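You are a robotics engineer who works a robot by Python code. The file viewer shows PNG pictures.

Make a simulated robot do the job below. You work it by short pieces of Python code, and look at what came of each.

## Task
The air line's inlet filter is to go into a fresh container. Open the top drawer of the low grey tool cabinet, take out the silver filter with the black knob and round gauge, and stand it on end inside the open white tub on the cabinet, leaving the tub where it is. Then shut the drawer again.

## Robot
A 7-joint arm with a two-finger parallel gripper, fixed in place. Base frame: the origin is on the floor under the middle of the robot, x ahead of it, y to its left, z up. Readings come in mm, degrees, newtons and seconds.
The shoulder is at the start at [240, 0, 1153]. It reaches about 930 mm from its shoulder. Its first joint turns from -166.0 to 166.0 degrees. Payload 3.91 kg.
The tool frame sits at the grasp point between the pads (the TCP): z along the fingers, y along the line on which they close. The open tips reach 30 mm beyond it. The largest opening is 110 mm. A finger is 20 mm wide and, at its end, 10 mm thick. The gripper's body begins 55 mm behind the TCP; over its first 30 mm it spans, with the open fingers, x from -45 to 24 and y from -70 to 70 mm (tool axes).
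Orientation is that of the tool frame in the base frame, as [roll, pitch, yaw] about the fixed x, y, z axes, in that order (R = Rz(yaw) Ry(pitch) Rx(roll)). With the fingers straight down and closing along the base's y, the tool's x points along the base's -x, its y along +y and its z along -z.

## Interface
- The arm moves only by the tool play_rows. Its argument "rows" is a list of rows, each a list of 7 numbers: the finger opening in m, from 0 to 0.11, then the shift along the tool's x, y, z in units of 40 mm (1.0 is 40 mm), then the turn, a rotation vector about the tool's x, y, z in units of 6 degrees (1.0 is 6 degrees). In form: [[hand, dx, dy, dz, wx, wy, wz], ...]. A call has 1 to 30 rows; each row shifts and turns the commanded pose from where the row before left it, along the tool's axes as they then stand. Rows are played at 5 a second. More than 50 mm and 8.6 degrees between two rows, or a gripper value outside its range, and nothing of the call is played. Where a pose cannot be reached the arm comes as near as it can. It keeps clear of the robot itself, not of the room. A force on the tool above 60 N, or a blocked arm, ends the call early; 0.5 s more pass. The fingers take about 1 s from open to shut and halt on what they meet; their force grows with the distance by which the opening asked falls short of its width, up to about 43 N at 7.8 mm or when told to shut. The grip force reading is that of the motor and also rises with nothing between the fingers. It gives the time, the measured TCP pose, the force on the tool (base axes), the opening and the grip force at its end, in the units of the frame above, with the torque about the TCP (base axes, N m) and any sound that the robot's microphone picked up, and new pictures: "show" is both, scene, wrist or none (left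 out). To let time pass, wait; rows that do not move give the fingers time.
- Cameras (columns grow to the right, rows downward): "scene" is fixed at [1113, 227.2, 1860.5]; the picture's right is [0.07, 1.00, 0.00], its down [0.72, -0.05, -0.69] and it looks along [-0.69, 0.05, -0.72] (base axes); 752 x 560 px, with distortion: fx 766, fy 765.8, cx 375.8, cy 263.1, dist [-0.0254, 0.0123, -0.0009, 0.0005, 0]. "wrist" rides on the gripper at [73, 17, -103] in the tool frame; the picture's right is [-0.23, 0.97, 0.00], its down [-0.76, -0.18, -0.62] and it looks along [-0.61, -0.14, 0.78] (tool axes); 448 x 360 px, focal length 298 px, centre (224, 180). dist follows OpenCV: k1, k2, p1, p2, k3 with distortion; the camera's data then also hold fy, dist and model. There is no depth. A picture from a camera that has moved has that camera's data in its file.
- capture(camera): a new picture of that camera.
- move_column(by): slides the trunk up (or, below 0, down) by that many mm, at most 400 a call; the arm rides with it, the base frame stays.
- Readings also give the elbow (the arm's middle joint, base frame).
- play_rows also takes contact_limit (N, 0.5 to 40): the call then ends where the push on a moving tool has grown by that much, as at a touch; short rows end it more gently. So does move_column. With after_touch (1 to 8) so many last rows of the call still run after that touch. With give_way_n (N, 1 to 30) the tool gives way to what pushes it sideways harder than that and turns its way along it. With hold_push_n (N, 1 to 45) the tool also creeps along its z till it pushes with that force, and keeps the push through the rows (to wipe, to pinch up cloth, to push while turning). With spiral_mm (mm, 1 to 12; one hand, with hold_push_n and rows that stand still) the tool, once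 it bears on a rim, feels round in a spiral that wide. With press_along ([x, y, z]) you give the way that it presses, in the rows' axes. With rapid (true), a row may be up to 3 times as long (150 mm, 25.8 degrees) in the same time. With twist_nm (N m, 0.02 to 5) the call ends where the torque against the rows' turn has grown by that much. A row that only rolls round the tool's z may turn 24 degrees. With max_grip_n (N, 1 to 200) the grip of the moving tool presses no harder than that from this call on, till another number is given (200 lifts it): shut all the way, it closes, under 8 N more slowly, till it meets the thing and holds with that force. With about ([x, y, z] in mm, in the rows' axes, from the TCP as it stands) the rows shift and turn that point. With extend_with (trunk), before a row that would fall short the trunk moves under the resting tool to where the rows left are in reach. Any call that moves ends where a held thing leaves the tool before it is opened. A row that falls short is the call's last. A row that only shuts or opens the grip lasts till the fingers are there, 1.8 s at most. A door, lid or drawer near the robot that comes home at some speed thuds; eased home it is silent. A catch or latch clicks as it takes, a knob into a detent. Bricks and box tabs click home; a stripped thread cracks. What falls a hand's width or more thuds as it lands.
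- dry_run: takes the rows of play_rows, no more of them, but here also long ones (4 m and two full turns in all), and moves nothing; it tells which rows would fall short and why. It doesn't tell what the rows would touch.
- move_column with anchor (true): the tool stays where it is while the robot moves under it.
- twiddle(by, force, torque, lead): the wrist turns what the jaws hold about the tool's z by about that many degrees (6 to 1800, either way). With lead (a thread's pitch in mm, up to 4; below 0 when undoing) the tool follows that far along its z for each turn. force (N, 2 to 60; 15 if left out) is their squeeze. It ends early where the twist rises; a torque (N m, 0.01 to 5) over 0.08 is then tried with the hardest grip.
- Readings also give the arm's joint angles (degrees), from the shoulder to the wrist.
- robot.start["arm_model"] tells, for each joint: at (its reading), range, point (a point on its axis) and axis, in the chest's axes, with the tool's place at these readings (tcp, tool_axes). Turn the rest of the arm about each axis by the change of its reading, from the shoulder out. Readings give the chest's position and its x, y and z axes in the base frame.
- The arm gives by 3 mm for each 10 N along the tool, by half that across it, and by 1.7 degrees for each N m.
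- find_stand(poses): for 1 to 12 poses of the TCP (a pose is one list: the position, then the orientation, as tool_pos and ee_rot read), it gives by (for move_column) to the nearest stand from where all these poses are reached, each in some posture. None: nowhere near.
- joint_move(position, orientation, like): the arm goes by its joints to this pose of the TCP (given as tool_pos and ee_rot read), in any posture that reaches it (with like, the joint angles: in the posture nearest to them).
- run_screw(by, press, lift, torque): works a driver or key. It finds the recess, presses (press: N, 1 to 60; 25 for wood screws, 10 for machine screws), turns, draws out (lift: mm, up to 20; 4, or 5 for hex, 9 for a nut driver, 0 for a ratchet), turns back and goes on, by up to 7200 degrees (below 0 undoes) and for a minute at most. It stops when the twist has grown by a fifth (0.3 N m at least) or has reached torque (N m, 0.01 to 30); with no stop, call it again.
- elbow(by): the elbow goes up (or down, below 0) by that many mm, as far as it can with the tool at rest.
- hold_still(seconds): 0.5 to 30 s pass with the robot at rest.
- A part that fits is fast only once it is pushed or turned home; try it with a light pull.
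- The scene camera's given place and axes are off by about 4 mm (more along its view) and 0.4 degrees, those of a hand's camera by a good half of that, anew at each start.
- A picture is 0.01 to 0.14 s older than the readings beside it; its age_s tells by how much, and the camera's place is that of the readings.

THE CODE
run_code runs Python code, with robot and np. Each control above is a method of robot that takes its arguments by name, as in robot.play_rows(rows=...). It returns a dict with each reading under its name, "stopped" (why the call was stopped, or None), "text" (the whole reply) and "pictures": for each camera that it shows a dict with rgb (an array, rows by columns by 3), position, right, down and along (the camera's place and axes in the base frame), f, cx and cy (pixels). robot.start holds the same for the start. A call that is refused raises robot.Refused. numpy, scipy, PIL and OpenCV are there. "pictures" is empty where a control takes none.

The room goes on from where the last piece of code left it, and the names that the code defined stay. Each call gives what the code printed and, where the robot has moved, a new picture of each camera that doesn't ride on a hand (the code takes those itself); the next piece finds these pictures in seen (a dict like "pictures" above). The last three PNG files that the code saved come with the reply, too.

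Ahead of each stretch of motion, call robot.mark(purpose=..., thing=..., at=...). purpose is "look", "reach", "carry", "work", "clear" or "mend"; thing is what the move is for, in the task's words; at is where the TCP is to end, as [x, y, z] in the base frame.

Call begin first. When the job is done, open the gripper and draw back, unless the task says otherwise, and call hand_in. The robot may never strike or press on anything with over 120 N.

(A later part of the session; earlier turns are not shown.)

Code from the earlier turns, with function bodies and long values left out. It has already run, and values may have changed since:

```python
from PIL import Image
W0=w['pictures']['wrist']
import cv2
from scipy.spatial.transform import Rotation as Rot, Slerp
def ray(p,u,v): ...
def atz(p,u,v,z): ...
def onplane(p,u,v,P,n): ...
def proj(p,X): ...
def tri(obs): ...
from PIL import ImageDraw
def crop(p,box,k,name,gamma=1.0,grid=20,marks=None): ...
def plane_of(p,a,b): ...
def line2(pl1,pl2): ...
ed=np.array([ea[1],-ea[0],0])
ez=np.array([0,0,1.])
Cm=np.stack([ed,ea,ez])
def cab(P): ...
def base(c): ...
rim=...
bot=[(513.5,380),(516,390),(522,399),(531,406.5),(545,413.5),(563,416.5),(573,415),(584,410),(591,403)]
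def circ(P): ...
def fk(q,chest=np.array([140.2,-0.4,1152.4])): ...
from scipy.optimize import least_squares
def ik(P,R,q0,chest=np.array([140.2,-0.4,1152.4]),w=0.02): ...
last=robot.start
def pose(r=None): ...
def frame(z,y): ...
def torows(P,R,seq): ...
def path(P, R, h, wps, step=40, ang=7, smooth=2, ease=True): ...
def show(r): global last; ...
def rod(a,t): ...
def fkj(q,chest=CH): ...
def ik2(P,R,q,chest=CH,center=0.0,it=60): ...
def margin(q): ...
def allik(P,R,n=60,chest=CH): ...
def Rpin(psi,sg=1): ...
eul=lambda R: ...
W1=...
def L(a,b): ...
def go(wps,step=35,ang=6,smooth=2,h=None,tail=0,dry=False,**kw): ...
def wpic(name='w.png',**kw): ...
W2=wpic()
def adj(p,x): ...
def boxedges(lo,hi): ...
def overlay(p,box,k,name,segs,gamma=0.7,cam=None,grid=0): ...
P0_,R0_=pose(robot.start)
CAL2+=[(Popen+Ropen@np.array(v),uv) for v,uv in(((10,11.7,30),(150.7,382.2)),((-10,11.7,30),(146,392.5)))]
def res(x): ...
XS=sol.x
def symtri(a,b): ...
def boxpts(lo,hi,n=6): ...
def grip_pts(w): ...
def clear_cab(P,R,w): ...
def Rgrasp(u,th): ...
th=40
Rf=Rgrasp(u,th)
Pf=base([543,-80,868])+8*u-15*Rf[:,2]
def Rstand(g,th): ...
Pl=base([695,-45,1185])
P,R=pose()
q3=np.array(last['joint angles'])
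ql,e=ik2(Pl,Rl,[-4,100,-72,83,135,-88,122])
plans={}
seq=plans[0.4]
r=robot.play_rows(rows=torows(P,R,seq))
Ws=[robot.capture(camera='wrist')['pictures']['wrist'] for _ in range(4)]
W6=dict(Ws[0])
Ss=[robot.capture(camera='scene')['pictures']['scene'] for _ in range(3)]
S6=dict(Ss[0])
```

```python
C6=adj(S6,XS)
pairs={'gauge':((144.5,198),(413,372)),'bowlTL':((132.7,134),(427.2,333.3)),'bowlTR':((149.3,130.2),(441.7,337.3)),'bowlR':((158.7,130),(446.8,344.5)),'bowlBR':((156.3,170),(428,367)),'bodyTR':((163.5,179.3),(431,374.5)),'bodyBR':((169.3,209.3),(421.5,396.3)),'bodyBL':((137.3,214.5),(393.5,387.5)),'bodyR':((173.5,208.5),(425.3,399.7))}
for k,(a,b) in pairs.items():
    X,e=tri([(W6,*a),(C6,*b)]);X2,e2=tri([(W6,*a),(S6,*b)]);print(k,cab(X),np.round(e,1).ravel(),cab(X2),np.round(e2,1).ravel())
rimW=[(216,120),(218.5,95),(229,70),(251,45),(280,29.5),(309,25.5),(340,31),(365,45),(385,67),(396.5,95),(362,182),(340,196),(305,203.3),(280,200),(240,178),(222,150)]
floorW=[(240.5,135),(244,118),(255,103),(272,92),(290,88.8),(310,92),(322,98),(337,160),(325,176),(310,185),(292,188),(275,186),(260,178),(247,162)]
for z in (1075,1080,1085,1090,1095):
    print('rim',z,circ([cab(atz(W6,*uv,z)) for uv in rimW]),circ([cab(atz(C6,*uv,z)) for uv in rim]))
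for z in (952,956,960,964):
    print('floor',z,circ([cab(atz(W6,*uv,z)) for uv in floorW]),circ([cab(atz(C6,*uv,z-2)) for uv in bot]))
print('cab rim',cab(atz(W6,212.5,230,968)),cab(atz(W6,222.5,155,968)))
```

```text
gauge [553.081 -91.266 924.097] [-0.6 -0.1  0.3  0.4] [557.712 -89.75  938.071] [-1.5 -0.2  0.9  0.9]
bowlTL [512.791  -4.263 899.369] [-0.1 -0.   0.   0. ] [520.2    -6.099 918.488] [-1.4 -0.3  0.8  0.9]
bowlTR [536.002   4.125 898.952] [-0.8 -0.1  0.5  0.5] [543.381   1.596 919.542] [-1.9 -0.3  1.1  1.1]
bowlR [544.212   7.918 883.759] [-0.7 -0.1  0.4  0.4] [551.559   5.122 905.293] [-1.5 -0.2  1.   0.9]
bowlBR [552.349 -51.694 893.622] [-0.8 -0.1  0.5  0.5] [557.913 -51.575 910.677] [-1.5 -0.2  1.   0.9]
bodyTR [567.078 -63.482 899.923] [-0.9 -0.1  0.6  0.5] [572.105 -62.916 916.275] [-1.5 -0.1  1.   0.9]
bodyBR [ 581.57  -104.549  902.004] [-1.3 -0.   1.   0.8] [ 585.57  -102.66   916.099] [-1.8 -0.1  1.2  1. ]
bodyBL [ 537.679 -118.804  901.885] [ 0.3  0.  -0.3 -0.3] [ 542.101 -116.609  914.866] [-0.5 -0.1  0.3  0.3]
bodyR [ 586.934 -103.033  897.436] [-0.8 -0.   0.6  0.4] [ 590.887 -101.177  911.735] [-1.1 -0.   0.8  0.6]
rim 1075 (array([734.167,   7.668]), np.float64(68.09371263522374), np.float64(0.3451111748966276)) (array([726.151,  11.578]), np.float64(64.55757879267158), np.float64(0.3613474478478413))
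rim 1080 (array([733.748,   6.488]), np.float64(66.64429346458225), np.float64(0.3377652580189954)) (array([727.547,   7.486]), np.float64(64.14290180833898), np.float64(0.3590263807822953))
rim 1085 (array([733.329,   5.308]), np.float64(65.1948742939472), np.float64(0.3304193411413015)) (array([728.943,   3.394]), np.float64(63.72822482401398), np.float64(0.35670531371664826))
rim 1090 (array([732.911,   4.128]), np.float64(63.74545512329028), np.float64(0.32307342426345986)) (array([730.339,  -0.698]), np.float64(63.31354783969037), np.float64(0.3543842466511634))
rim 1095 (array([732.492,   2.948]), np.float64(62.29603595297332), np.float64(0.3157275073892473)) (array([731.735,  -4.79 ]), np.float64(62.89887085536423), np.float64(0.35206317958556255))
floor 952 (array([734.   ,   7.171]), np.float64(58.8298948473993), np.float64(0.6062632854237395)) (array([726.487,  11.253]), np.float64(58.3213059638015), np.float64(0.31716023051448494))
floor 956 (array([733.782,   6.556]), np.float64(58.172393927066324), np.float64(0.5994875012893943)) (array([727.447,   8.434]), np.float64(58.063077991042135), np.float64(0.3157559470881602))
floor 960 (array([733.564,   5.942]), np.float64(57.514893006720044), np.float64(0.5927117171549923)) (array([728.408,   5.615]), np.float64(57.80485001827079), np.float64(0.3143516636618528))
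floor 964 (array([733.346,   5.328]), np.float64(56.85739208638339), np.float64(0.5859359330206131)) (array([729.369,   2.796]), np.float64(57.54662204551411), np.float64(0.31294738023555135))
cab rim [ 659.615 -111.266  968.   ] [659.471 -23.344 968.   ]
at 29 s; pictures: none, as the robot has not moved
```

```python
Rc_t=np.stack([R0_.T@W0['right'],R0_.T@W0['down'],R0_.T@W0['along']],1)  # cam axes in tool
def adjw(p,x):
    Rc=np.stack([p['right'],p['down'],p['along']],1);Rn=Rc@Rot.from_rotvec(np.radians(x[:3])).as_matrix()
    q=dict(p);q['right'],q['down'],q['along']=Rn.T;q['position']=p['position']+Rc@x[3:6];q['cx']=223.5;q['cy']=179.5;return q
FW=[((10,-55,30),(112.5,136.8)),((-10,-55,30),(128.5,167.5)),((10,55,30),(342,87.5)),((-10,55,30),(342,124))]
for v,uv in FW: print(proj(adjw(W0,np.zeros(6)),P0_+R0_@np.array(v))[0],uv)
names=['yaw','rail_d','rail_top','rail_bot','rim_d','rim_z','td','ts','tz','tr','fz','fr','slip','fl']
x0=np.r_[np.zeros(12),[0,620,927,904,655,968,731,4,1088,64,960,57,0,0]]
def bres(x,extra=None):
    xs,xw=x[:6],x[6:12];v=dict(zip(names,x[12:]));r=[]
    c=adj(S6,xs);w0,w1,w2,w6=[adjw(p,xw) for p in(W0,W1,W2,W6)]
    for X,uv in CAL2:r+=list((proj(c,X)[0]-uv)/1.3)
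    for t_,uv in FW:r+=list((proj(w0,P0_+R0_@(np.array(t_)+[0,0,v['fl']]))[0]-uv)/1.5)
    yw=np.radians(v['yaw']);e_=base([np.sin(yw),np.cos(yw),0])
    def ln(cam,uvs,d,z,sg=1):
        A=base([d,-300,z])
        for uv in uvs:
            o,rr=ray(cam,*uv);n=np.cross(A-o,e_);r.append(rr@n/np.linalg.norm(n)*cam['f']/sg)
    ln(c,[(487,360),(310,550)],v['rail_d'],v['rail_top'],.7)
    ln(c,[(375,264.5),(83,514)],v['rail_d']-258.3+v['slip'],v['rail_top'],1)
    ln(w0,[(299.5,185.5),(447,38.5)],v['rail_d'],v['rail_top'],1.2)
    ln(w1,[(152.5,0),(206.5,231)],v['rail_d'],v['rail_top'],1)
    ln(w2,[(225,0),(266,221)],v['rail_d'],v['rail_top'],2)
    ln(w1,[(129,0),(185.5,234)],v['rail_d'],v['rail_bot'],1)
    ln(w2,[(169,0),(218,229)],v['rail_d'],v['rail_bot'],1.5)
    r+=[((v['rail_top']+v['rail_bot'])/2-915.6)/0.7,v['slip']/1.5,v['fl']/1]
    ln(c,[(504.1,360),(330.3,550)],v['rim_d'],v['rim_z'],.7)
    ln(w0,[(305,214),(447,87)],v['rim_d'],v['rim_z'],1.2)
    ln(w1,[(202,0),(249,224)],v['rim_d'],v['rim_z'],1)
    ln(w2,[(315,0),(331.5,121)],v['rim_d'],v['rim_z'],1.5)
    ln(w6,[(212.5,230),(222.5,155)],v['rim_d'],v['rim_z'],.7)
    def ci(cam,uvs,z,rad,sg):
        for uv in uvs:r.append((np.linalg.norm(cab(atz(cam,*uv,z))[:2]-[v['td'],v['ts']])-rad)/sg)
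    ci(w6,rimW,v['tz'],v['tr']+.3,1);ci(c,rim,v['tz'],v['tr'],1.3);ci(w6,floorW,v['fz'],v['fr'],1.5);ci(c,bot,v['fz']-2,v['fr']+1.5,1.5)
    for k,(a,b) in pairs.items():
        X,e=tri([(w6,*a),(c,*b)]);r+=list(np.ravel(e)/1.2)
    return np.r_[r,xs[:3]/0.35,xs[3:]/5,xw[:3]/0.25,xw[3:]/2.5]
sol=least_squares(bres,x0);XS=sol.x[:6];XW=sol.x[6:12];V=dict(zip(names,sol.x[12:].round(2)));print(XS,XW,V);print(sol.fun.round(1))
print('sd',np.sqrt(np.diag(np.linalg.inv(sol.jac.T@sol.jac))).round(2))
C6=adj(S6,XS);A6=adjw(W6,XW)
FP={}
for k,(a,b) in pairs.items():
    X,e=tri([(A6,*a),(C6,*b)]);FP[k]=cab(X);print(k,cab(X),np.round(e,1).ravel())
def plan(cam,c0,z,half,k=8,gamma=0.8):
    n=2*half*k;gx,gy=np.meshgrid((np.arange(n)+.5)/k-half,half-(np.arange(n)+.5)/k)
    X=np.c_[gx.ravel()+c0[0],gy.ravel()+c0[1],np.full(n*n,z)]@Cm
    uv=proj(cam,X).reshape(n,n,2).astype(np.float32)
    I=Image.fromarray((255*(cv2.remap(cam['rgb'],uv[...,0],uv[...,1],cv2.INTER_CUBIC)/255.)**gamma).astype(np.uint8));d=ImageDraw.Draw(I)
    for a in range(-half+half%10,half,10):
        d.text(((a+half)*k,2),str(a),fill=(255,0,0));d.text((2,(half-a)*k),str(a),fill=(255,0,0))
        for b in range(-half+half%10,half,10):d.ellipse([(a+half)*k-1.5,(half-b)*k-1.5,(a+half)*k+1.5,(half-b)*k+1.5],fill=(255,0,0))
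    return I
plan(A6,(V['td'],V['ts']),V['fz']+11,66).save('a.png')
```

```text
[120.548 138.559] (112.5, 136.8)
[136.326 169.008] (128.5, 167.5)
[340.703  91.305] (342, 87.5)
[340.322 128.753] (342, 124)
[-0.452 -0.278 -0.581  0.893 -1.383 -4.339] [-0.255 -0.054  0.325  1.381  0.956  3.757] {'yaw': np.float64(0.66), 'rail_d': np.float64(626.43), 'rail_top': np.float64(927.56), 'rail_bot': np.float64(904.97), 'rim_d': np.float64(659.19), 'rim_z': np.float64(970.18), 'td': np.float64(734.59), 'ts': np.float64(1.85), 'tz': np.float64(1084.49), 'tr': np.float64(63.86), 'fz': np.float64(962.11), 'fr': np.float64(56.38), 'slip': np.float64(1.67), 'fl': np.float64(-1.47)}
[-0.5 -1.3 -0.4 -1.7 -0.1 -0.8  0.7 -0.3  0.3  0.6  0.3 -0.2 -0.1  0.8
 -0.3  0.9 -0.4  0.3 -1.1  1.1  1.3 -0.3  1.9  0.2 -0.1 -1.1 -0.3  0.6
 -0.2 -0.4  0.4  0.9 -0.2 -1.1 -0.2  0.7  0.6  0.1  0.3  0.1  0.4 -0.2
  1.   1.1 -1.5  0.4 -0.1 -0.7 -0.8 -0.5  0.8  0.4 -0.2  0.5 -0.3 -0.6
 -0.4 -0.1  0.3  0.5  0.  -0.2 -0.3 -0.2  0.1 -0.7 -0.   0.  -0.1  0.4
 -0.2  0.6 -0.   0.5  0.5 -0.   0.1  0.4 -0.4 -0.   0.   0.   0.1  0.1
  0.3  0.4 -0.1 -0.4 -0.1 -0.3  0.5  0.2  0.1 -0.5 -0.4 -0.1  0.3  0.7
  0.6 -0.   0.1 -0.2 -0.9 -0.1  0.2  0.1 -0.3 -0.3  0.2  0.2  0.1 -0.2
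 -0.1 -0.   0.1  0.1  0.1  0.  -0.1 -0.1 -0.3 -0.1  0.2  0.2 -0.2 -0.
  0.1  0.1 -0.3 -0.   0.1  0.1 -0.3 -0.   0.2  0.2 -0.6 -0.   0.4  0.3
  0.6  0.  -0.4 -0.4 -0.1 -0.   0.1  0.1 -1.3 -0.8 -1.7  0.2 -0.3 -0.9
 -1.  -0.2  1.3  0.6  0.4  1.5]
sd [0.12 0.16 0.13 2.49 2.78 1.92 0.16 0.13 0.13 0.51 0.79 0.91 0.14 0.89
 0.53 0.54 0.82 0.68 0.57 0.78 1.62 0.35 1.93 0.39 1.08 0.86]
gauge [557.424 -93.217 925.98 ] [-0.2 -0.   0.1  0.1]
bowlTL [519.544  -7.854 904.438] [ 0.1  0.  -0.1 -0.1]
bowlTR [542.606   0.207 904.217] [-0.4 -0.1  0.2  0.2]
bowlR [550.743   3.81  889.205] [-0.2 -0.   0.1  0.1]
bowlBR [557.461 -54.41  896.821] [-0.3 -0.   0.2  0.2]
bodyTR [571.772 -66.014 902.557] [-0.4 -0.   0.2  0.2]
bodyBR [ 585.425 -106.626  903.482] [-0.8 -0.   0.5  0.4]
bodyBL [ 541.752 -120.552  903.523] [ 0.7  0.1 -0.5 -0.5]
bodyR [ 590.77  -105.178  898.916] [-0.2 -0.   0.1  0.1]
at 29 s; pictures: a.png
```

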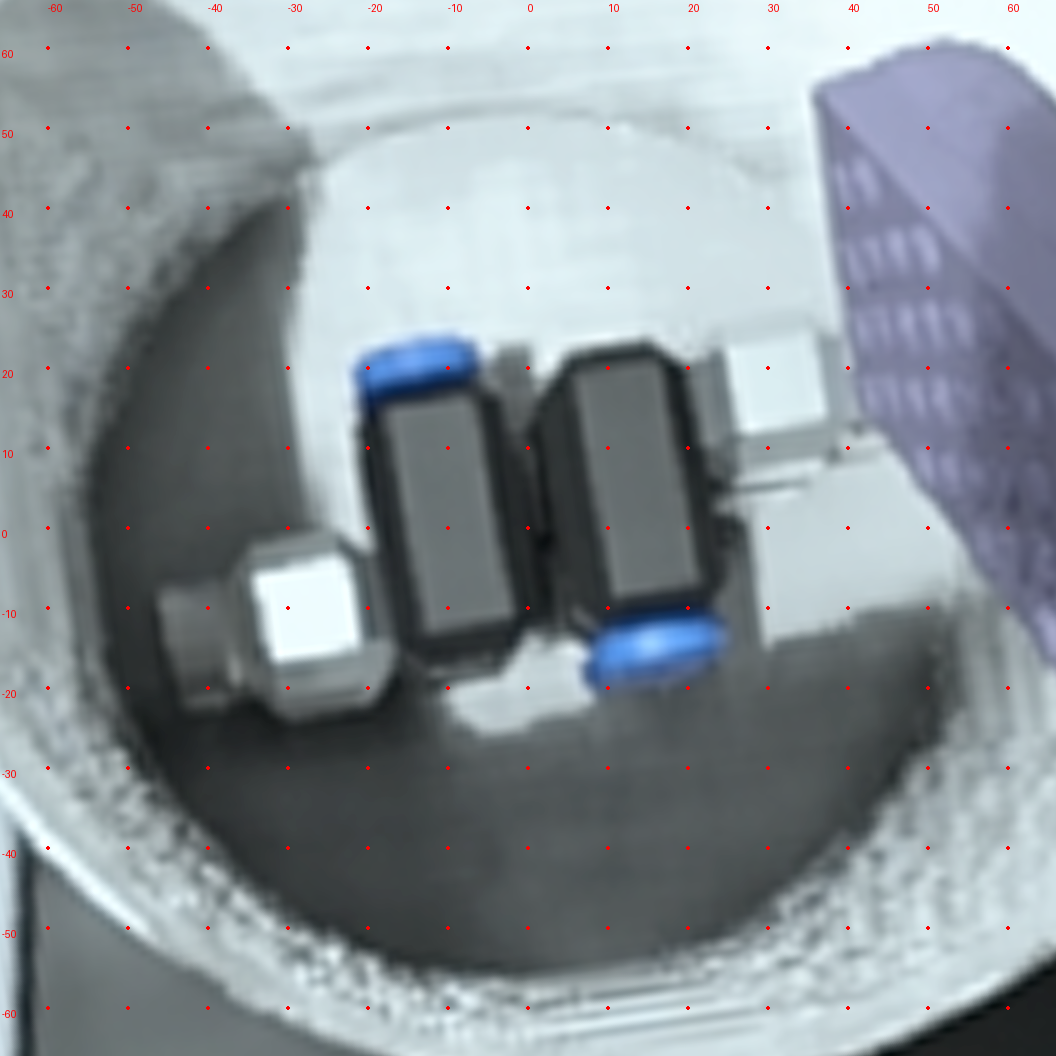

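```python
# the visible pads stand about 2 mm a side wider than the reading
FW=[((v[0],v[1]+np.sign(v[1])*2,v[2]),uv) for v,uv in [((10,-55,30),(112.5,136.8)),((-10,-55,30),(128.5,167.5)),((10,55,30),(342,87.5)),((-10,55,30),(342,124))]]
for k in('bowlTL','bowlTR','bowlBR'):pairs.pop(k,None)
pairs['tipL']=((134.5,128),(427.2,333.3));pairs['tipR']=((150,124.4),(441.7,337.3))
sol=least_squares(bres,x0);XS=sol.x[:6];XW=sol.x[6:12];V=dict(zip(names,map(float,sol.x[12:].round(2))));print(XS,XW,V,(sol.fun**2).sum())
C6=adj(S6,XS);A6=adjw(W6,XW)
for k,(a,b) in pairs.items():
    X,e=tri([(A6,*a),(C6,*b)]);FP[k]=cab(X);print(k,cab(X),np.round(e,1).ravel())
# filter model, frame: x bowl->knob, z gauge, origin block middle
def fres(x):
    c0=base(x[:3]);uu=base([np.sin(np.radians(x[3])),-np.cos(np.radians(x[3])),0]);F=np.stack([uu,np.cross(ez,uu),ez],1)
    hw,hl,ch,bw,bc,bl,gh,kl=x[4:]
    M=[((0,0,gh),(144.5,198),(413,372)),((-bl,-bw+bc,bw-bc),(134.5,128),(427.2,333.3)),((-bl,bw-bc,bw-bc),(150,124.4),(441.7,337.3)),
       ((-bl+bc,-bw+bc,bw),(132.7,134),None),((-bl+bc,bw-bc,bw),(149.3,130.2),None),((-bl+bc,bw,bw-bc),(158.7,130),(446.8,344.5)),((-bl+bc,-bw,bw-bc),(129.4,136),(419.3,336.5)),
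       ((-hl+ch,hw-ch,hw),(163.5,179.3),(431,374.5)),((hl-ch,hw-ch,hw),(169,209.3),(421.5,396.3)),((hl-ch,-hw+ch,hw),(137.5,214.3),(393.5,387.5)),((hl-ch,hw,hw-ch),(173.5,208.5),(425.3,399.7)),((hl-ch,-hw,hw-ch),None,(390,387.7)),((kl,0,0),None,(393.5,435.8)),((hl-ch,hw,-hw+ch),None,(424.5,415))]
    r=[]
    for X,a,b in M:
        if a:r+=list(proj(A6,c0+F@X)[0]-a)
        if b:r+=list(proj(C6,c0+F@X)[0]-b)
    return np.array(r)
s_=least_squares(fres,[556,-92,875,18,28,26,5,22.5,10,106,50,86]);print(s_.x,s_.fun.round(1));FX=s_.x
```

```text
[-0.377 -0.248 -0.516  1.993 -1.2   -2.787] [-0.226  0.043  0.323  1.143  1.074  0.75 ] {'yaw': 0.59, 'rail_d': 626.82, 'rail_top': 927.72, 'rail_bot': 904.67, 'rim_d': 659.84, 'rim_z': 971.15, 'td': 735.26, 'ts': 2.03, 'tz': 1086.8, 'tr': 64.01, 'fz': 964.62, 'fr': 56.46, 'slip': 1.5, 'fl': -0.47} 40.362075945233045
gauge [558.125 -93.113 928.087] [-0.1 -0.   0.   0. ]
bowlR [551.339   4.109 891.16 ] [-0.2 -0.   0.1  0.1]
bodyTR [572.483 -65.853 904.661] [-0.3 -0.   0.2  0.2]
bodyBR [ 586.202 -106.515  905.658] [-0.7 -0.   0.5  0.4]
bodyBL [ 542.505 -120.456  905.631] [ 0.8  0.1 -0.5 -0.6]
bodyR [ 591.556 -105.059  901.099] [-0.1 -0.   0.   0. ]
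tipL [513.04    3.323 889.494] [-0.1 -0.   0.   0.1]
tipR [536.445  10.99  890.387] [-0.3 -0.1  0.2  0.2]
[558.259 -93.143 878.152  18.072  27.898  26.462   5.384  22.9    10.525
 105.377  50.073  82.58 ] [-0.   0.   0.1  0.   0.  -0.   0.4 -0.1  0.2  0.1  0.6  0.4 -0.1 -0.2
 -0.6  0.1 -0.5 -0.  -0.3  0.1 -0.2  0.4 -0.1 -0.3 -0.3  0.2  0.5 -0.
 -0.4 -0.2  0.6  0.1  1.1  0.2  0.  -0.5 -0.1 -0.4  0.1 -0.1  0.1  0.2
 -0.8 -0.4 -0.3  1.1]
at 29 s; pictures: none, as the robot has not moved
```

```python
Fc=base(FX[:3]);u=base([np.sin(np.radians(FX[3])),-np.cos(np.radians(FX[3])),0])
th=39;Rf=Rgrasp(u,th);Pf=Fc+0*u-14*Rf[:,2]
TUB=base([V['td'],V['ts'],0])
def clear_tub(X):
    rr=np.linalg.norm(X[:,:2]-TUB[:2],axis=1);rw=np.interp(X[:,2],[V['fz'],V['tz']],[V['fr']+.8,V['tr']-.5])
    return np.hypot(rr-rw,np.maximum(X[:,2]-V['tz'],0)).min().round(1)
Ppre=Pf+65*ez+15*u
wps=[(Ppre+150*ez+12*ed,Rf,80),(Ppre,Rf,80)]
P,R=pose()
print([(float(clear_cab(p_,r_,h_)[0]),float(clear_tub(p_+grip_pts(h_)@r_.T))) for p_,r_,h_ in path(P,R,100,wps+[(Pf,Rf,80)],30,6,3)])
go(wps+[(Pf,Rf,80)],step=30,smooth=3,dry=True)
robot.mark(purpose='reach',thing='silver filter',at=[float(x) for x in Pf])
go(wps,step=30,smooth=3)
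W7=wpic()
```

```text
[(184.1, 78.8), (176.9, 67.9), (165.1, 49.5), (150.4, 32.7), (135.5, 33.5), (120.0, 50.6), (102.7, 67.2), (82.6, 78.6), (59.9, 83.6), (42.6, 86.9), (32.0, 90.1), (25.5, 92.2), (16.2, 91.8), (12.6, 90.8), (13.6, 90.0), (13.9, 89.7)]
16 every row is in reach
{'stopped': None, 'time': 32.3, 'tool_pos': [481.3, 320.3, 953.2], 'ee_rot': [179.9, -39.4, 153.7], 'contact_force': [0.3, 0.4, -0.3], 'wrist_torque': [0.0, 0.02, 0.02], 'width': 80.3, 'grip_force': 0.0, 'joint angles': [21.6, 80.1, -89.9, 115.1, 115.9, -75.2, 116.1], 'elbow': [582.0, -98.7, 1091.7], 'chest position': [139.4, -0.5, 1151.0]}
cab pos [ 566.378 -116.008  953.2  ] cab force [ 0.495  0.069 -0.3  ]
["joints allow a turn about the tool's z of: [90.0, -290.0]"]
at 32 s; pictures: scene, w.png
```

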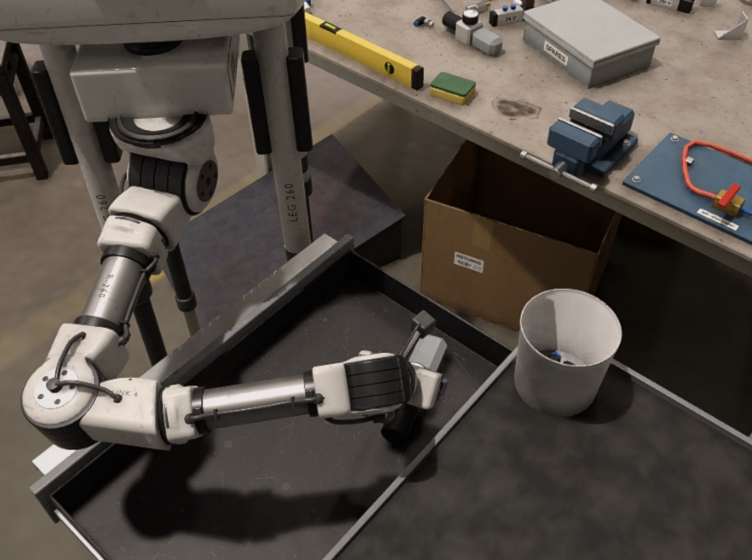

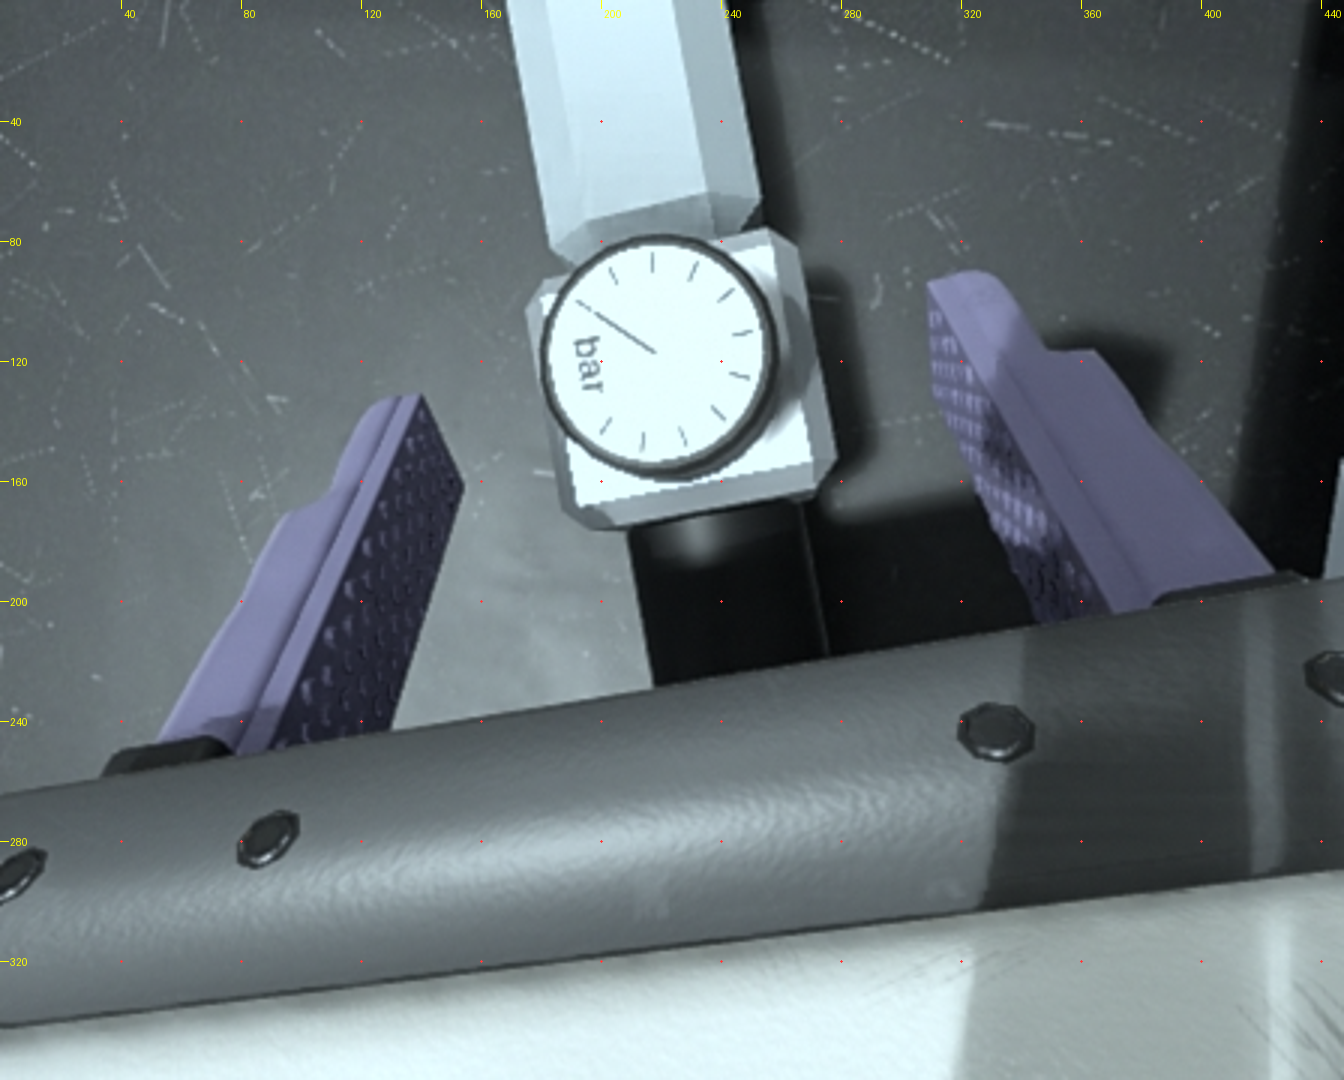

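```python
hw,hl,ch,bw,bc,bl,gh,kl=FX[4:]
def fsegs():
    S=[]
    def loop(pts):S.extend([(np.array(pts[i],float),np.array(pts[(i+1)%len(pts)],float)) for i in range(len(pts))])
    def cbox(x0,x1,w,c):
        for s in(1,-1):
            loop([(x0+c,-w+c,s*w),(x1-c,-w+c,s*w),(x1-c,w-c,s*w),(x0+c,w-c,s*w)]) if s>0 else None
            loop([(x0+c,s*w,-w+c),(x1-c,s*w,-w+c),(x1-c,s*w,w-c),(x0+c,s*w,w-c)])
        for x in(x0,x1):loop([(x,-w+c,-w+c),(x,w-c,-w+c),(x,w-c,w-c),(x,-w+c,w-c)])
    cbox(-hl,hl,hw,ch);cbox(-bl,-hl,bw,bc)
    a=np.linspace(0,2*np.pi,25)[:-1]
    loop([(20*np.cos(t),20*np.sin(t),gh) for t in a]);loop([(kl,20*np.cos(t),20*np.sin(t)) for t in a])
    return S
FS=fsegs();F0=np.stack([u,np.cross(ez,u),ez],1)
A7=adjw(W7,XW)
overlay(W7,(130,0,330,230),5,'a.png',[(Fc+F0@a,Fc+F0@b) for a,b in FS],gamma=1,cam=A7,grid=10)
X,e=tri([(A7,218,117),(A6,144.5,198),(C6,413,372)]);print(cab(X),e)
print(cab(atz(A7,441,190,V['rim_z'])),cab(atz(A7,445.5,153,V['rim_z'])))
```

```text
[558.785 -93.194 928.734] [array([-1.519,  0.006]), array([0.201, 0.137]), array([0.337, 0.022])]
[ 644.024 -116.603  971.15 ] [ 643.686 -104.5    971.15 ]
at 32 s; pictures: a.png
```

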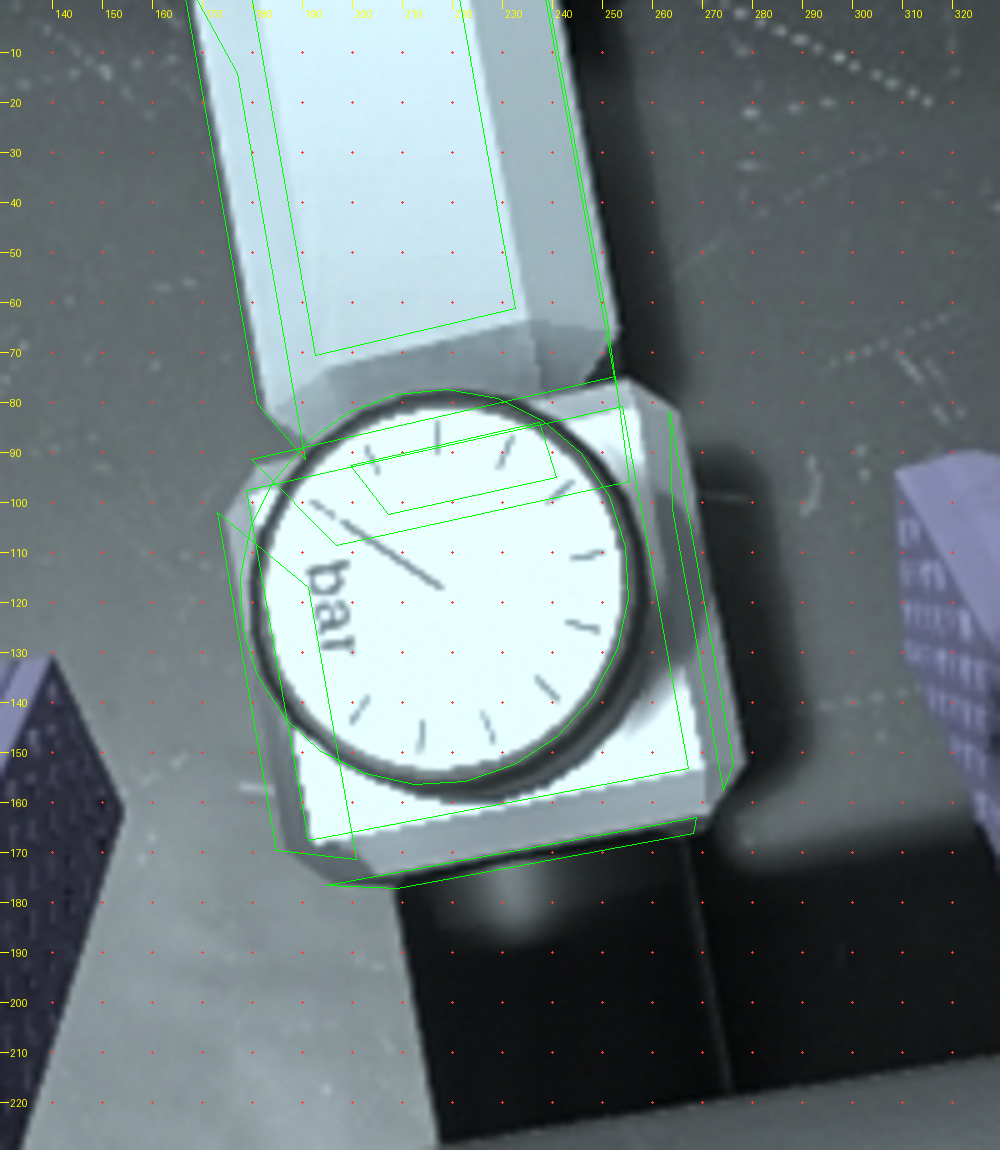

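```python
Fc=Fc+1.1*F0[:,1];Pf=Fc-14*Rf[:,2]
go([(Pf,Rf,80)],step=16,smooth=2)
W8=wpic('w.png');P8,R8=pose()
if last['stopped'] is None and np.linalg.norm(last['contact_force'])<3:
    r=robot.play_rows(rows=[[0,0,0,0,0,0,0]]);show(r)
    W9=robot.capture(camera='wrist')['pictures']['wrist'];P9,R9=pose()
    overlay(W9,(0,0,448,360),3,'a.png',[(Fc+F0@a,Fc+F0@b) for a,b in FS],gamma=1,cam=adjw(W9,XW),grid=40)
```

```text
{'stopped': None, 'time': 34.1, 'tool_pos': [465.3, 327.0, 889.2], 'ee_rot': [179.7, -39.0, 153.3], 'contact_force': [-0.2, 0.9, -0.5], 'wrist_torque': [0.0, 0.04, 0.0], 'width': 80.3, 'grip_force': 0.1, 'joint angles': [21.2, 75.9, -97.2, 115.1, 108.8, -70.3, 115.2], 'elbow': [576.5, -93.5, 1058.7], 'chest position': [139.9, 0.0, 1152.5]}
cab pos [559.863 -99.931 889.2  ] cab force [ 0.498  0.776 -0.5  ]
["joints allow a turn about the tool's z of: [90.0, -290.0]"]
{'stopped': None, 'time': 35.2, 'tool_pos': [465.3, 327.1, 889.1], 'ee_rot': [-179.9, -38.8, 152.9], 'contact_force': [0.1, 0.0, -0.3], 'wrist_torque': [0.09, 0.16, -0.04], 'width': 55.9, 'grip_force': 42.7, 'joint angles': [21.0, 76.0, -97.2, 114.9, 108.9, -70.5, 115.5], 'elbow': [576.3, -92.1, 1063.9], 'chest position': [139.9, 0.0, 1152.5]}
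cab pos [559.934 -99.861 889.1  ] cab force [ 0.07  -0.071 -0.3  ]
['mean force: [0.34, -0.13, -0.24]', "joints allow a turn about the tool's z of: [90.0, -290.0]"]
at 35 s; pictures: scene, w.png, a.png
```

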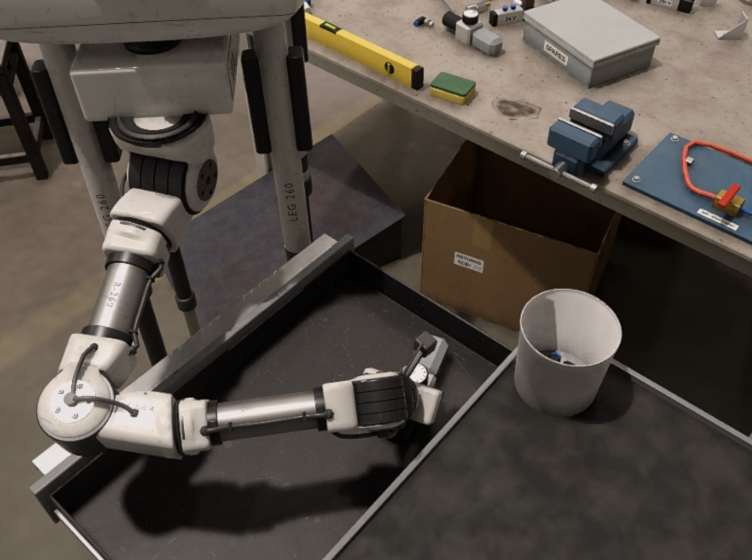

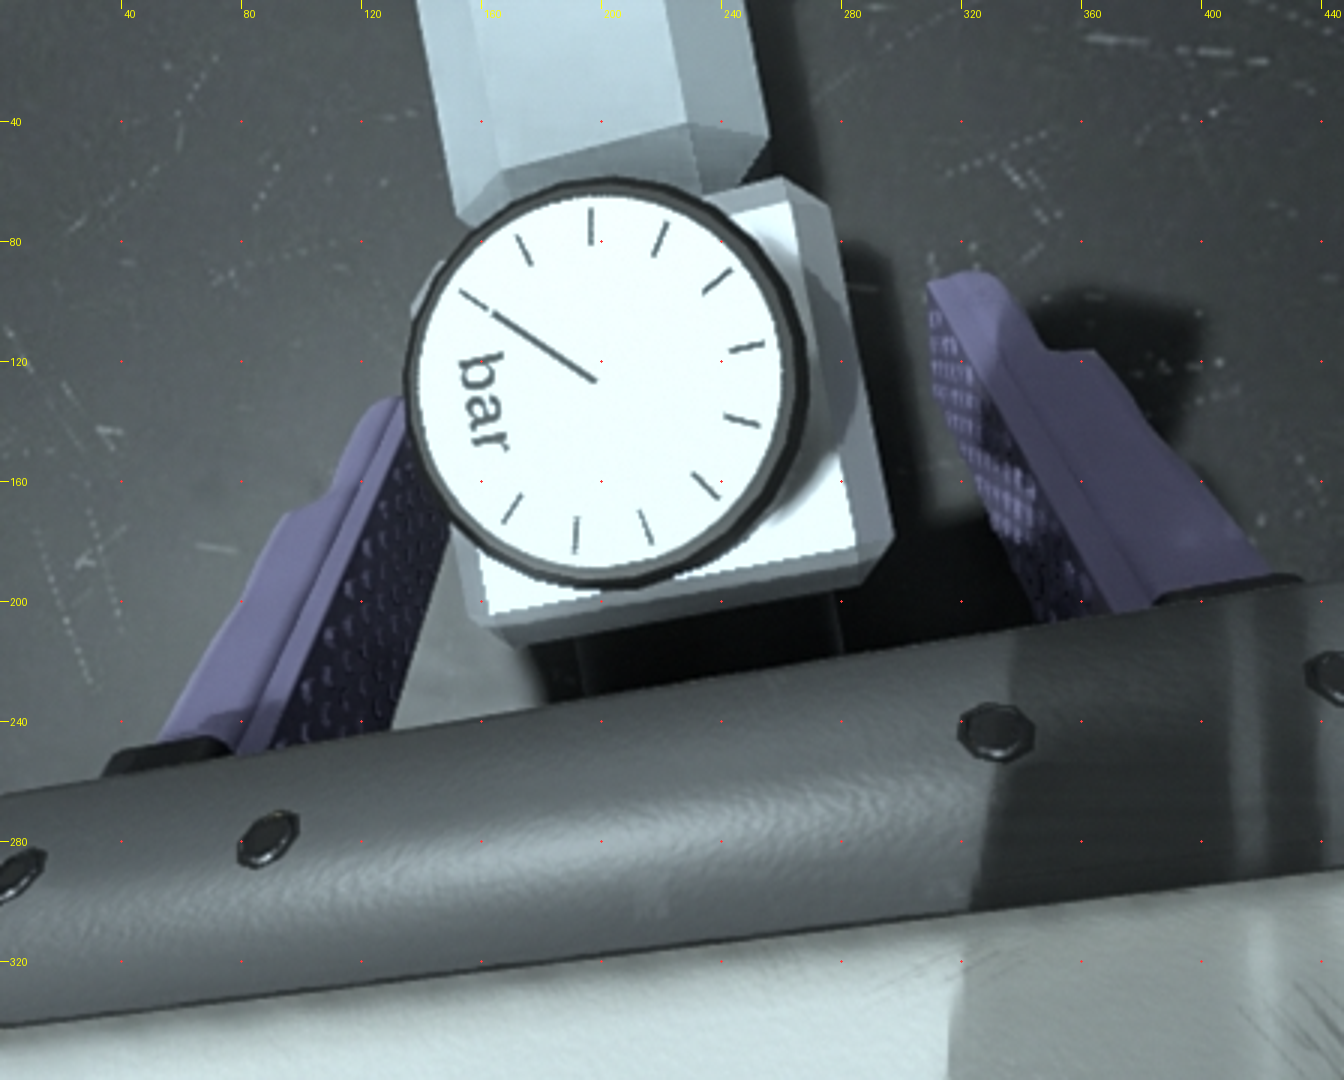

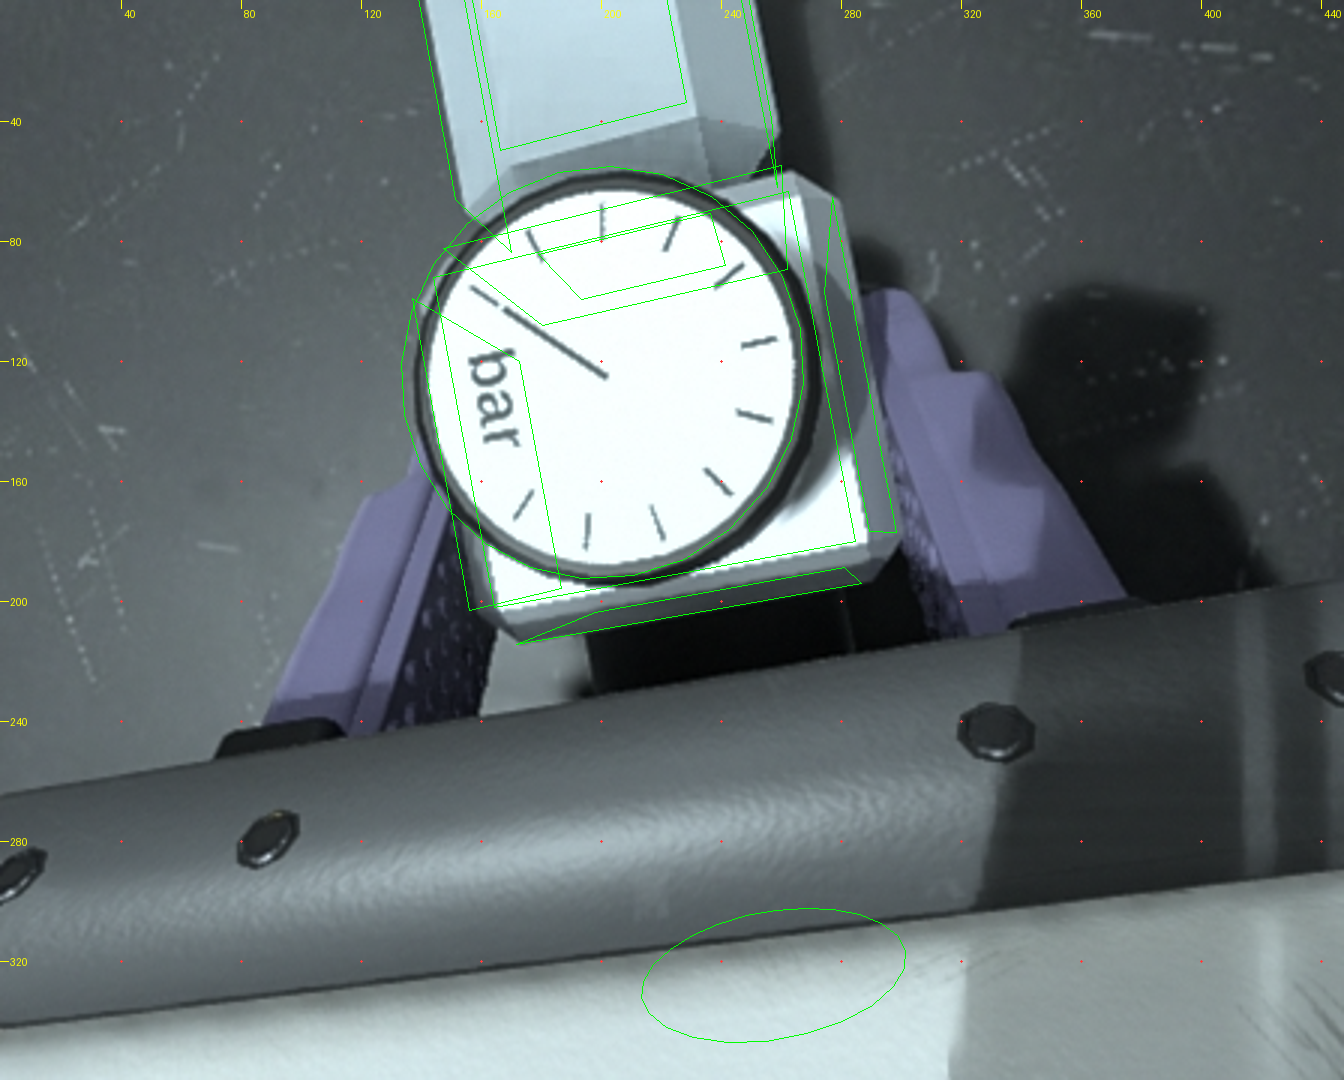

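```python
Ft=R9.T@F0;ct=R9.T@(Fc-P9);print(Ft,ct)
ax_t=Ft[:,0].copy();ax_t[1]=0;ax_t/=np.linalg.norm(ax_t);Ft=np.stack([ax_t,[0,1,0],np.cross(ax_t,[0,1,0])],1);ct[1]=0
zs=V['fz']+20
FA=np.array([atz(A6,*uv,zs) for uv in((276,121),(285,120.5),(287,146),(277.5,146.7))]);FB=np.array([atz(A6,*uv,zs) for uv in((298,119),(308,119),(309.5,145),(299.5,145.3))])
seat=(FA.mean(0)+FB.mean(0))/2;bdir=(FA[:2].sum(0)-FA[2:].sum(0)+FB[:2].sum(0)-FB[2:].sum(0));bdir/=np.linalg.norm(bdir);adir=np.cross(bdir,ez)
print('seat',seat,cab(seat-TUB),adir,[(np.round((p-seat)@adir,1),np.round((p-seat)@bdir,1)) for p in np.r_[FA,FB]])
def stand(g,tip):
    F1=np.stack([ez,np.cross(g,ez),g],1);R1=F1@Ft.T;return tip+bl*ez-R1@ct,R1
FPTS=np.vstack([boxpts((-bl,-bw,-bw),(-hl,bw,bw),12),boxpts((-hl,-hw,-hw),(hl,hw,hw),10),boxpts((hl,-20,-20),(kl,20,20)),boxpts((-20,-20,hw),(20,20,gh))])@Ft.T+ct
g=-adir
Ps,Rs=stand(g,seat-1*g)
Ph=Ps+ez*(V['tz']+25-zs)
P,R=pose()
sl=Slerp([0,1],Rot.from_matrix([R,Rs]))
wps=[(P+ez*95-12*ed,R,0),(base([585,-65,1150]),sl(0.55).as_matrix(),0),(Ph+base([-60,-20,25]),sl(0.92).as_matrix(),0),(Ph+8*ez,Rs,0),(Ph,Rs,0)]
seq=path(P,R,0,wps,28,6,3);q=np.array(last['joint angles'])
for p_,r_,h_ in seq+[(Ph*.5+Ps*.5,Rs,0),(Ps,Rs,0)]:
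    X=p_+FPTS@r_.T;Xc=X@Cm.T;q,e=ik2(p_,r_,q,center=3)
    print(cab(p_).round(),'grip-cab',clear_cab(p_,r_,56)[0],'filt-cab',np.hypot(np.maximum(657-Xc[:,0],0),np.maximum(Xc[:,2]-971,0)).min().round(),'tub',clear_tub(X),clear_tub(p_+grip_pts(72)@r_.T),q.round())
print(len(seq),robot.dry_run(rows=torows(P,R,seq+[(Ps,Rs,0)]))['text'])
```

```text
[[-0.779  0.005  0.627]
 [ 0.006  1.    -0.001]
 [-0.627  0.003 -0.779]] [-1.469  1.567 12.864]
seat [515.096 526.176 984.62 ] [  1.055   2.993 984.62 ] [ 0.557  0.83  -0.   ] [(np.float64(-16.5), np.float64(14.1)), (np.float64(-7.0), np.float64(13.8)), (np.float64(-6.6), np.float64(-13.6)), (np.float64(-16.6), np.float64(-13.5)), (np.float64(6.6), np.float64(14.2)), (np.float64(16.9), np.float64(13.2)), (np.float64(16.7), np.float64(-14.3)), (np.float64(6.4), np.float64(-13.8))]
[ 559. -100.  894.] grip-cab 16.0 filt-cab 56.0 tub 113.8 94.2 [ 21.  76. -97. 116. 109. -70. 116.]
[ 558. -100.  908.] grip-cab 17.7 filt-cab 57.0 tub 115.4 95.7 [ 21.  77. -95. 116. 110. -71. 117.]
[ 555. -100.  930.] grip-cab 25.5 filt-cab 60.0 tub 118.0 98.1 [ 21.  79. -93. 118. 112. -72. 119.]
[ 552. -100.  957.] grip-cab 36.5 filt-cab 63.0 tub 120.5 100.6 [ 21.  81. -90. 119. 114. -73. 120.]
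[551. -98. 980.] grip-cab 53.8 filt-cab 62.0 tub 120.9 99.9 [ 21.  83. -87. 120. 116. -75. 121.]
[ 552.  -96. 1000.] grip-cab 63.2 filt-cab 57.0 tub 119.1 97.0 [ 20.  85. -84. 121. 116. -76. 121.]
[ 555.  -93. 1016.] grip-cab 66.7 filt-cab 56.0 tub 113.4 92.8 [ 18.  87. -82. 121. 115. -77. 120.]
[ 559.  -90. 1031.] grip-cab 70.3 filt-cab 64.0 tub 106.7 87.1 [ 17.  89. -80. 121. 113. -78. 118.]
[ 562.  -87. 1047.] grip-cab 77.8 filt-cab 71.0 tub 99.4 81.2 [ 16.  92. -78. 122. 112. -79. 117.]
[ 565.  -83. 1062.] grip-cab 88.3 filt-cab 83.0 tub 91.7 75.7 [ 14.  94. -76. 122. 111. -80. 115.]
[ 569.  -80. 1078.] grip-cab 100.8 filt-cab 94.0 tub 83.7 70.8 [ 13.  96. -74. 122. 109. -81. 113.]
[ 572.  -77. 1093.] grip-cab 114.6 filt-cab 103.0 tub 75.7 67.1 [ 12.  98. -72. 122. 108. -83. 111.]
[ 576.  -74. 1109.] grip-cab 128.5 filt-cab 113.0 tub 69.5 62.8 [ 11. 100. -70. 123. 106. -84. 108.]
[ 579.  -70. 1124.] grip-cab 140.0 filt-cab 119.0 tub 67.4 63.2 [ 10. 101. -69. 123. 104. -85. 106.]
[ 584.  -67. 1140.] grip-cab 149.6 filt-cab 120.0 tub 66.8 67.1 [  9. 103. -67. 123. 102. -86. 103.]
[ 591.  -62. 1154.] grip-cab 159.4 filt-cab 119.0 tub 64.8 72.8 [  8. 104. -66. 122. 100. -87. 100.]
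[ 600.  -56. 1169.] grip-cab 169.8 filt-cab 118.0 tub 63.4 80.0 [  6. 106. -65. 121.  97. -87.  97.]
[ 612.  -49. 1182.] grip-cab 178.8 filt-cab 115.0 tub 58.8 87.7 [  5. 107. -64. 120.  94. -88.  93.]
[ 623.  -43. 1196.] grip-cab 190.0 filt-cab 116.0 tub 49.8 94.9 [  3. 108. -64. 119.  91. -88.  89.]
[ 634.  -36. 1210.] grip-cab 203.4 filt-cab 122.0 tub 38.6 101.1 [  2. 108. -64. 118.  88. -88.  85.]
[ 646.  -29. 1224.] grip-cab 218.6 filt-cab 133.0 tub 29.6 108.0 [  0. 109. -63. 117.  84. -88.  81.]
[ 658.  -22. 1235.] grip-cab 232.8 filt-cab 146.0 tub 31.0 117.1 [ -1. 109. -63. 116.  80. -87.  76.]
[ 675.  -15. 1241.] grip-cab 240.6 filt-cab 153.0 tub 39.2 122.5 [ -3. 108. -64. 114.  76. -86.  72.]
[ 696.   -7. 1240.] grip-cab 241.4 filt-cab 154.0 tub 40.4 123.5 [ -4. 107. -66. 112.  72. -84.  69.]
[ 713.   -1. 1233.] grip-cab 236.0 filt-cab 148.0 tub 39.3 119.4 [ -6. 106. -68. 111.  68. -82.  66.]
[ 724.    2. 1227.] grip-cab 231.4 filt-cab 144.0 tub 40.3 114.9 [ -7. 105. -69. 110.  66. -81.  65.]
[ 727.    3. 1224.] grip-cab 228.5 filt-cab 141.0 tub 37.1 111.6 [ -7. 104. -69. 110.  65. -81.  64.]
[ 727.    3. 1161.] grip-cab 164.9 filt-cab 77.0 tub 25.4 49.1 [ -6.  99. -75. 115.  58. -79.  68.]
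[ 727.    3. 1097.] grip-cab 101.3 filt-cab 14.0 tub 10.0 7.8 [ -6.  94. -81. 118.  50. -77.  72.]
27 every row is in reach
at 35 s; pictures: scene
```

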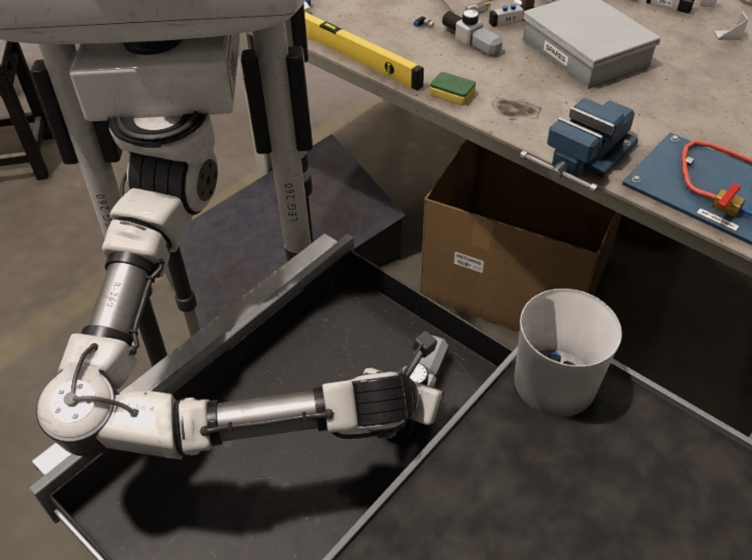

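```python
robot.mark(purpose='carry',thing='silver filter',at=[float(x) for x in Ps])
r=robot.play_rows(rows=torows(P,R,seq));show(r)
W10=robot.capture(camera='wrist')['pictures']['wrist'];S10=robot.capture(camera='scene')['pictures']['scene']
def held_segs():
    P,R=pose();return [(P+R@(ct+Ft@a),P+R@(ct+Ft@b)) for a,b in FS]
def ring(z,r_):
    a=np.linspace(0,2*np.pi,41);X=TUB+np.c_[r_*np.cos(a),r_*np.sin(a),0*a+z];return list(zip(X[:-1],X[1:]))
overlay(W10,(0,0,448,360),3,'a.png',held_segs(),gamma=1,cam=adjw(W10,XW),grid=40)
overlay(S10,(480,160,680,430),5,'b.png',held_segs()+ring(V['tz'],V['tr']),cam=adj(S10,XS))
print('axis',pose()[1]@Ft[:,0])
```

```text
{'stopped': None, 'time': 41.1, 'tool_pos': [512.7, 517.6, 1223.7], 'ee_rot': [179.3, 50.9, -124.4], 'contact_force': [0.7, -0.6, -4.0], 'wrist_torque': [-0.03, 0.03, 0.02], 'width': 55.8, 'grip_force': 42.8, 'joint angles': [-5.3, 108.3, -71.7, 109.8, 68.2, -76.8, 65.6], 'elbow': [575.0, 65.5, 1276.2], 'chest position': [139.8, 1.0, 1152.1]}
cab pos [ 728.54     0.683 1223.7  ] cab force [ 0.067 -0.92  -4.   ]
["joints allow a turn about the tool's z of: [140.0, -240.0]"]
axis [0.009 0.    1.   ]
at 41 s; pictures: scene, a.png, b.png
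```

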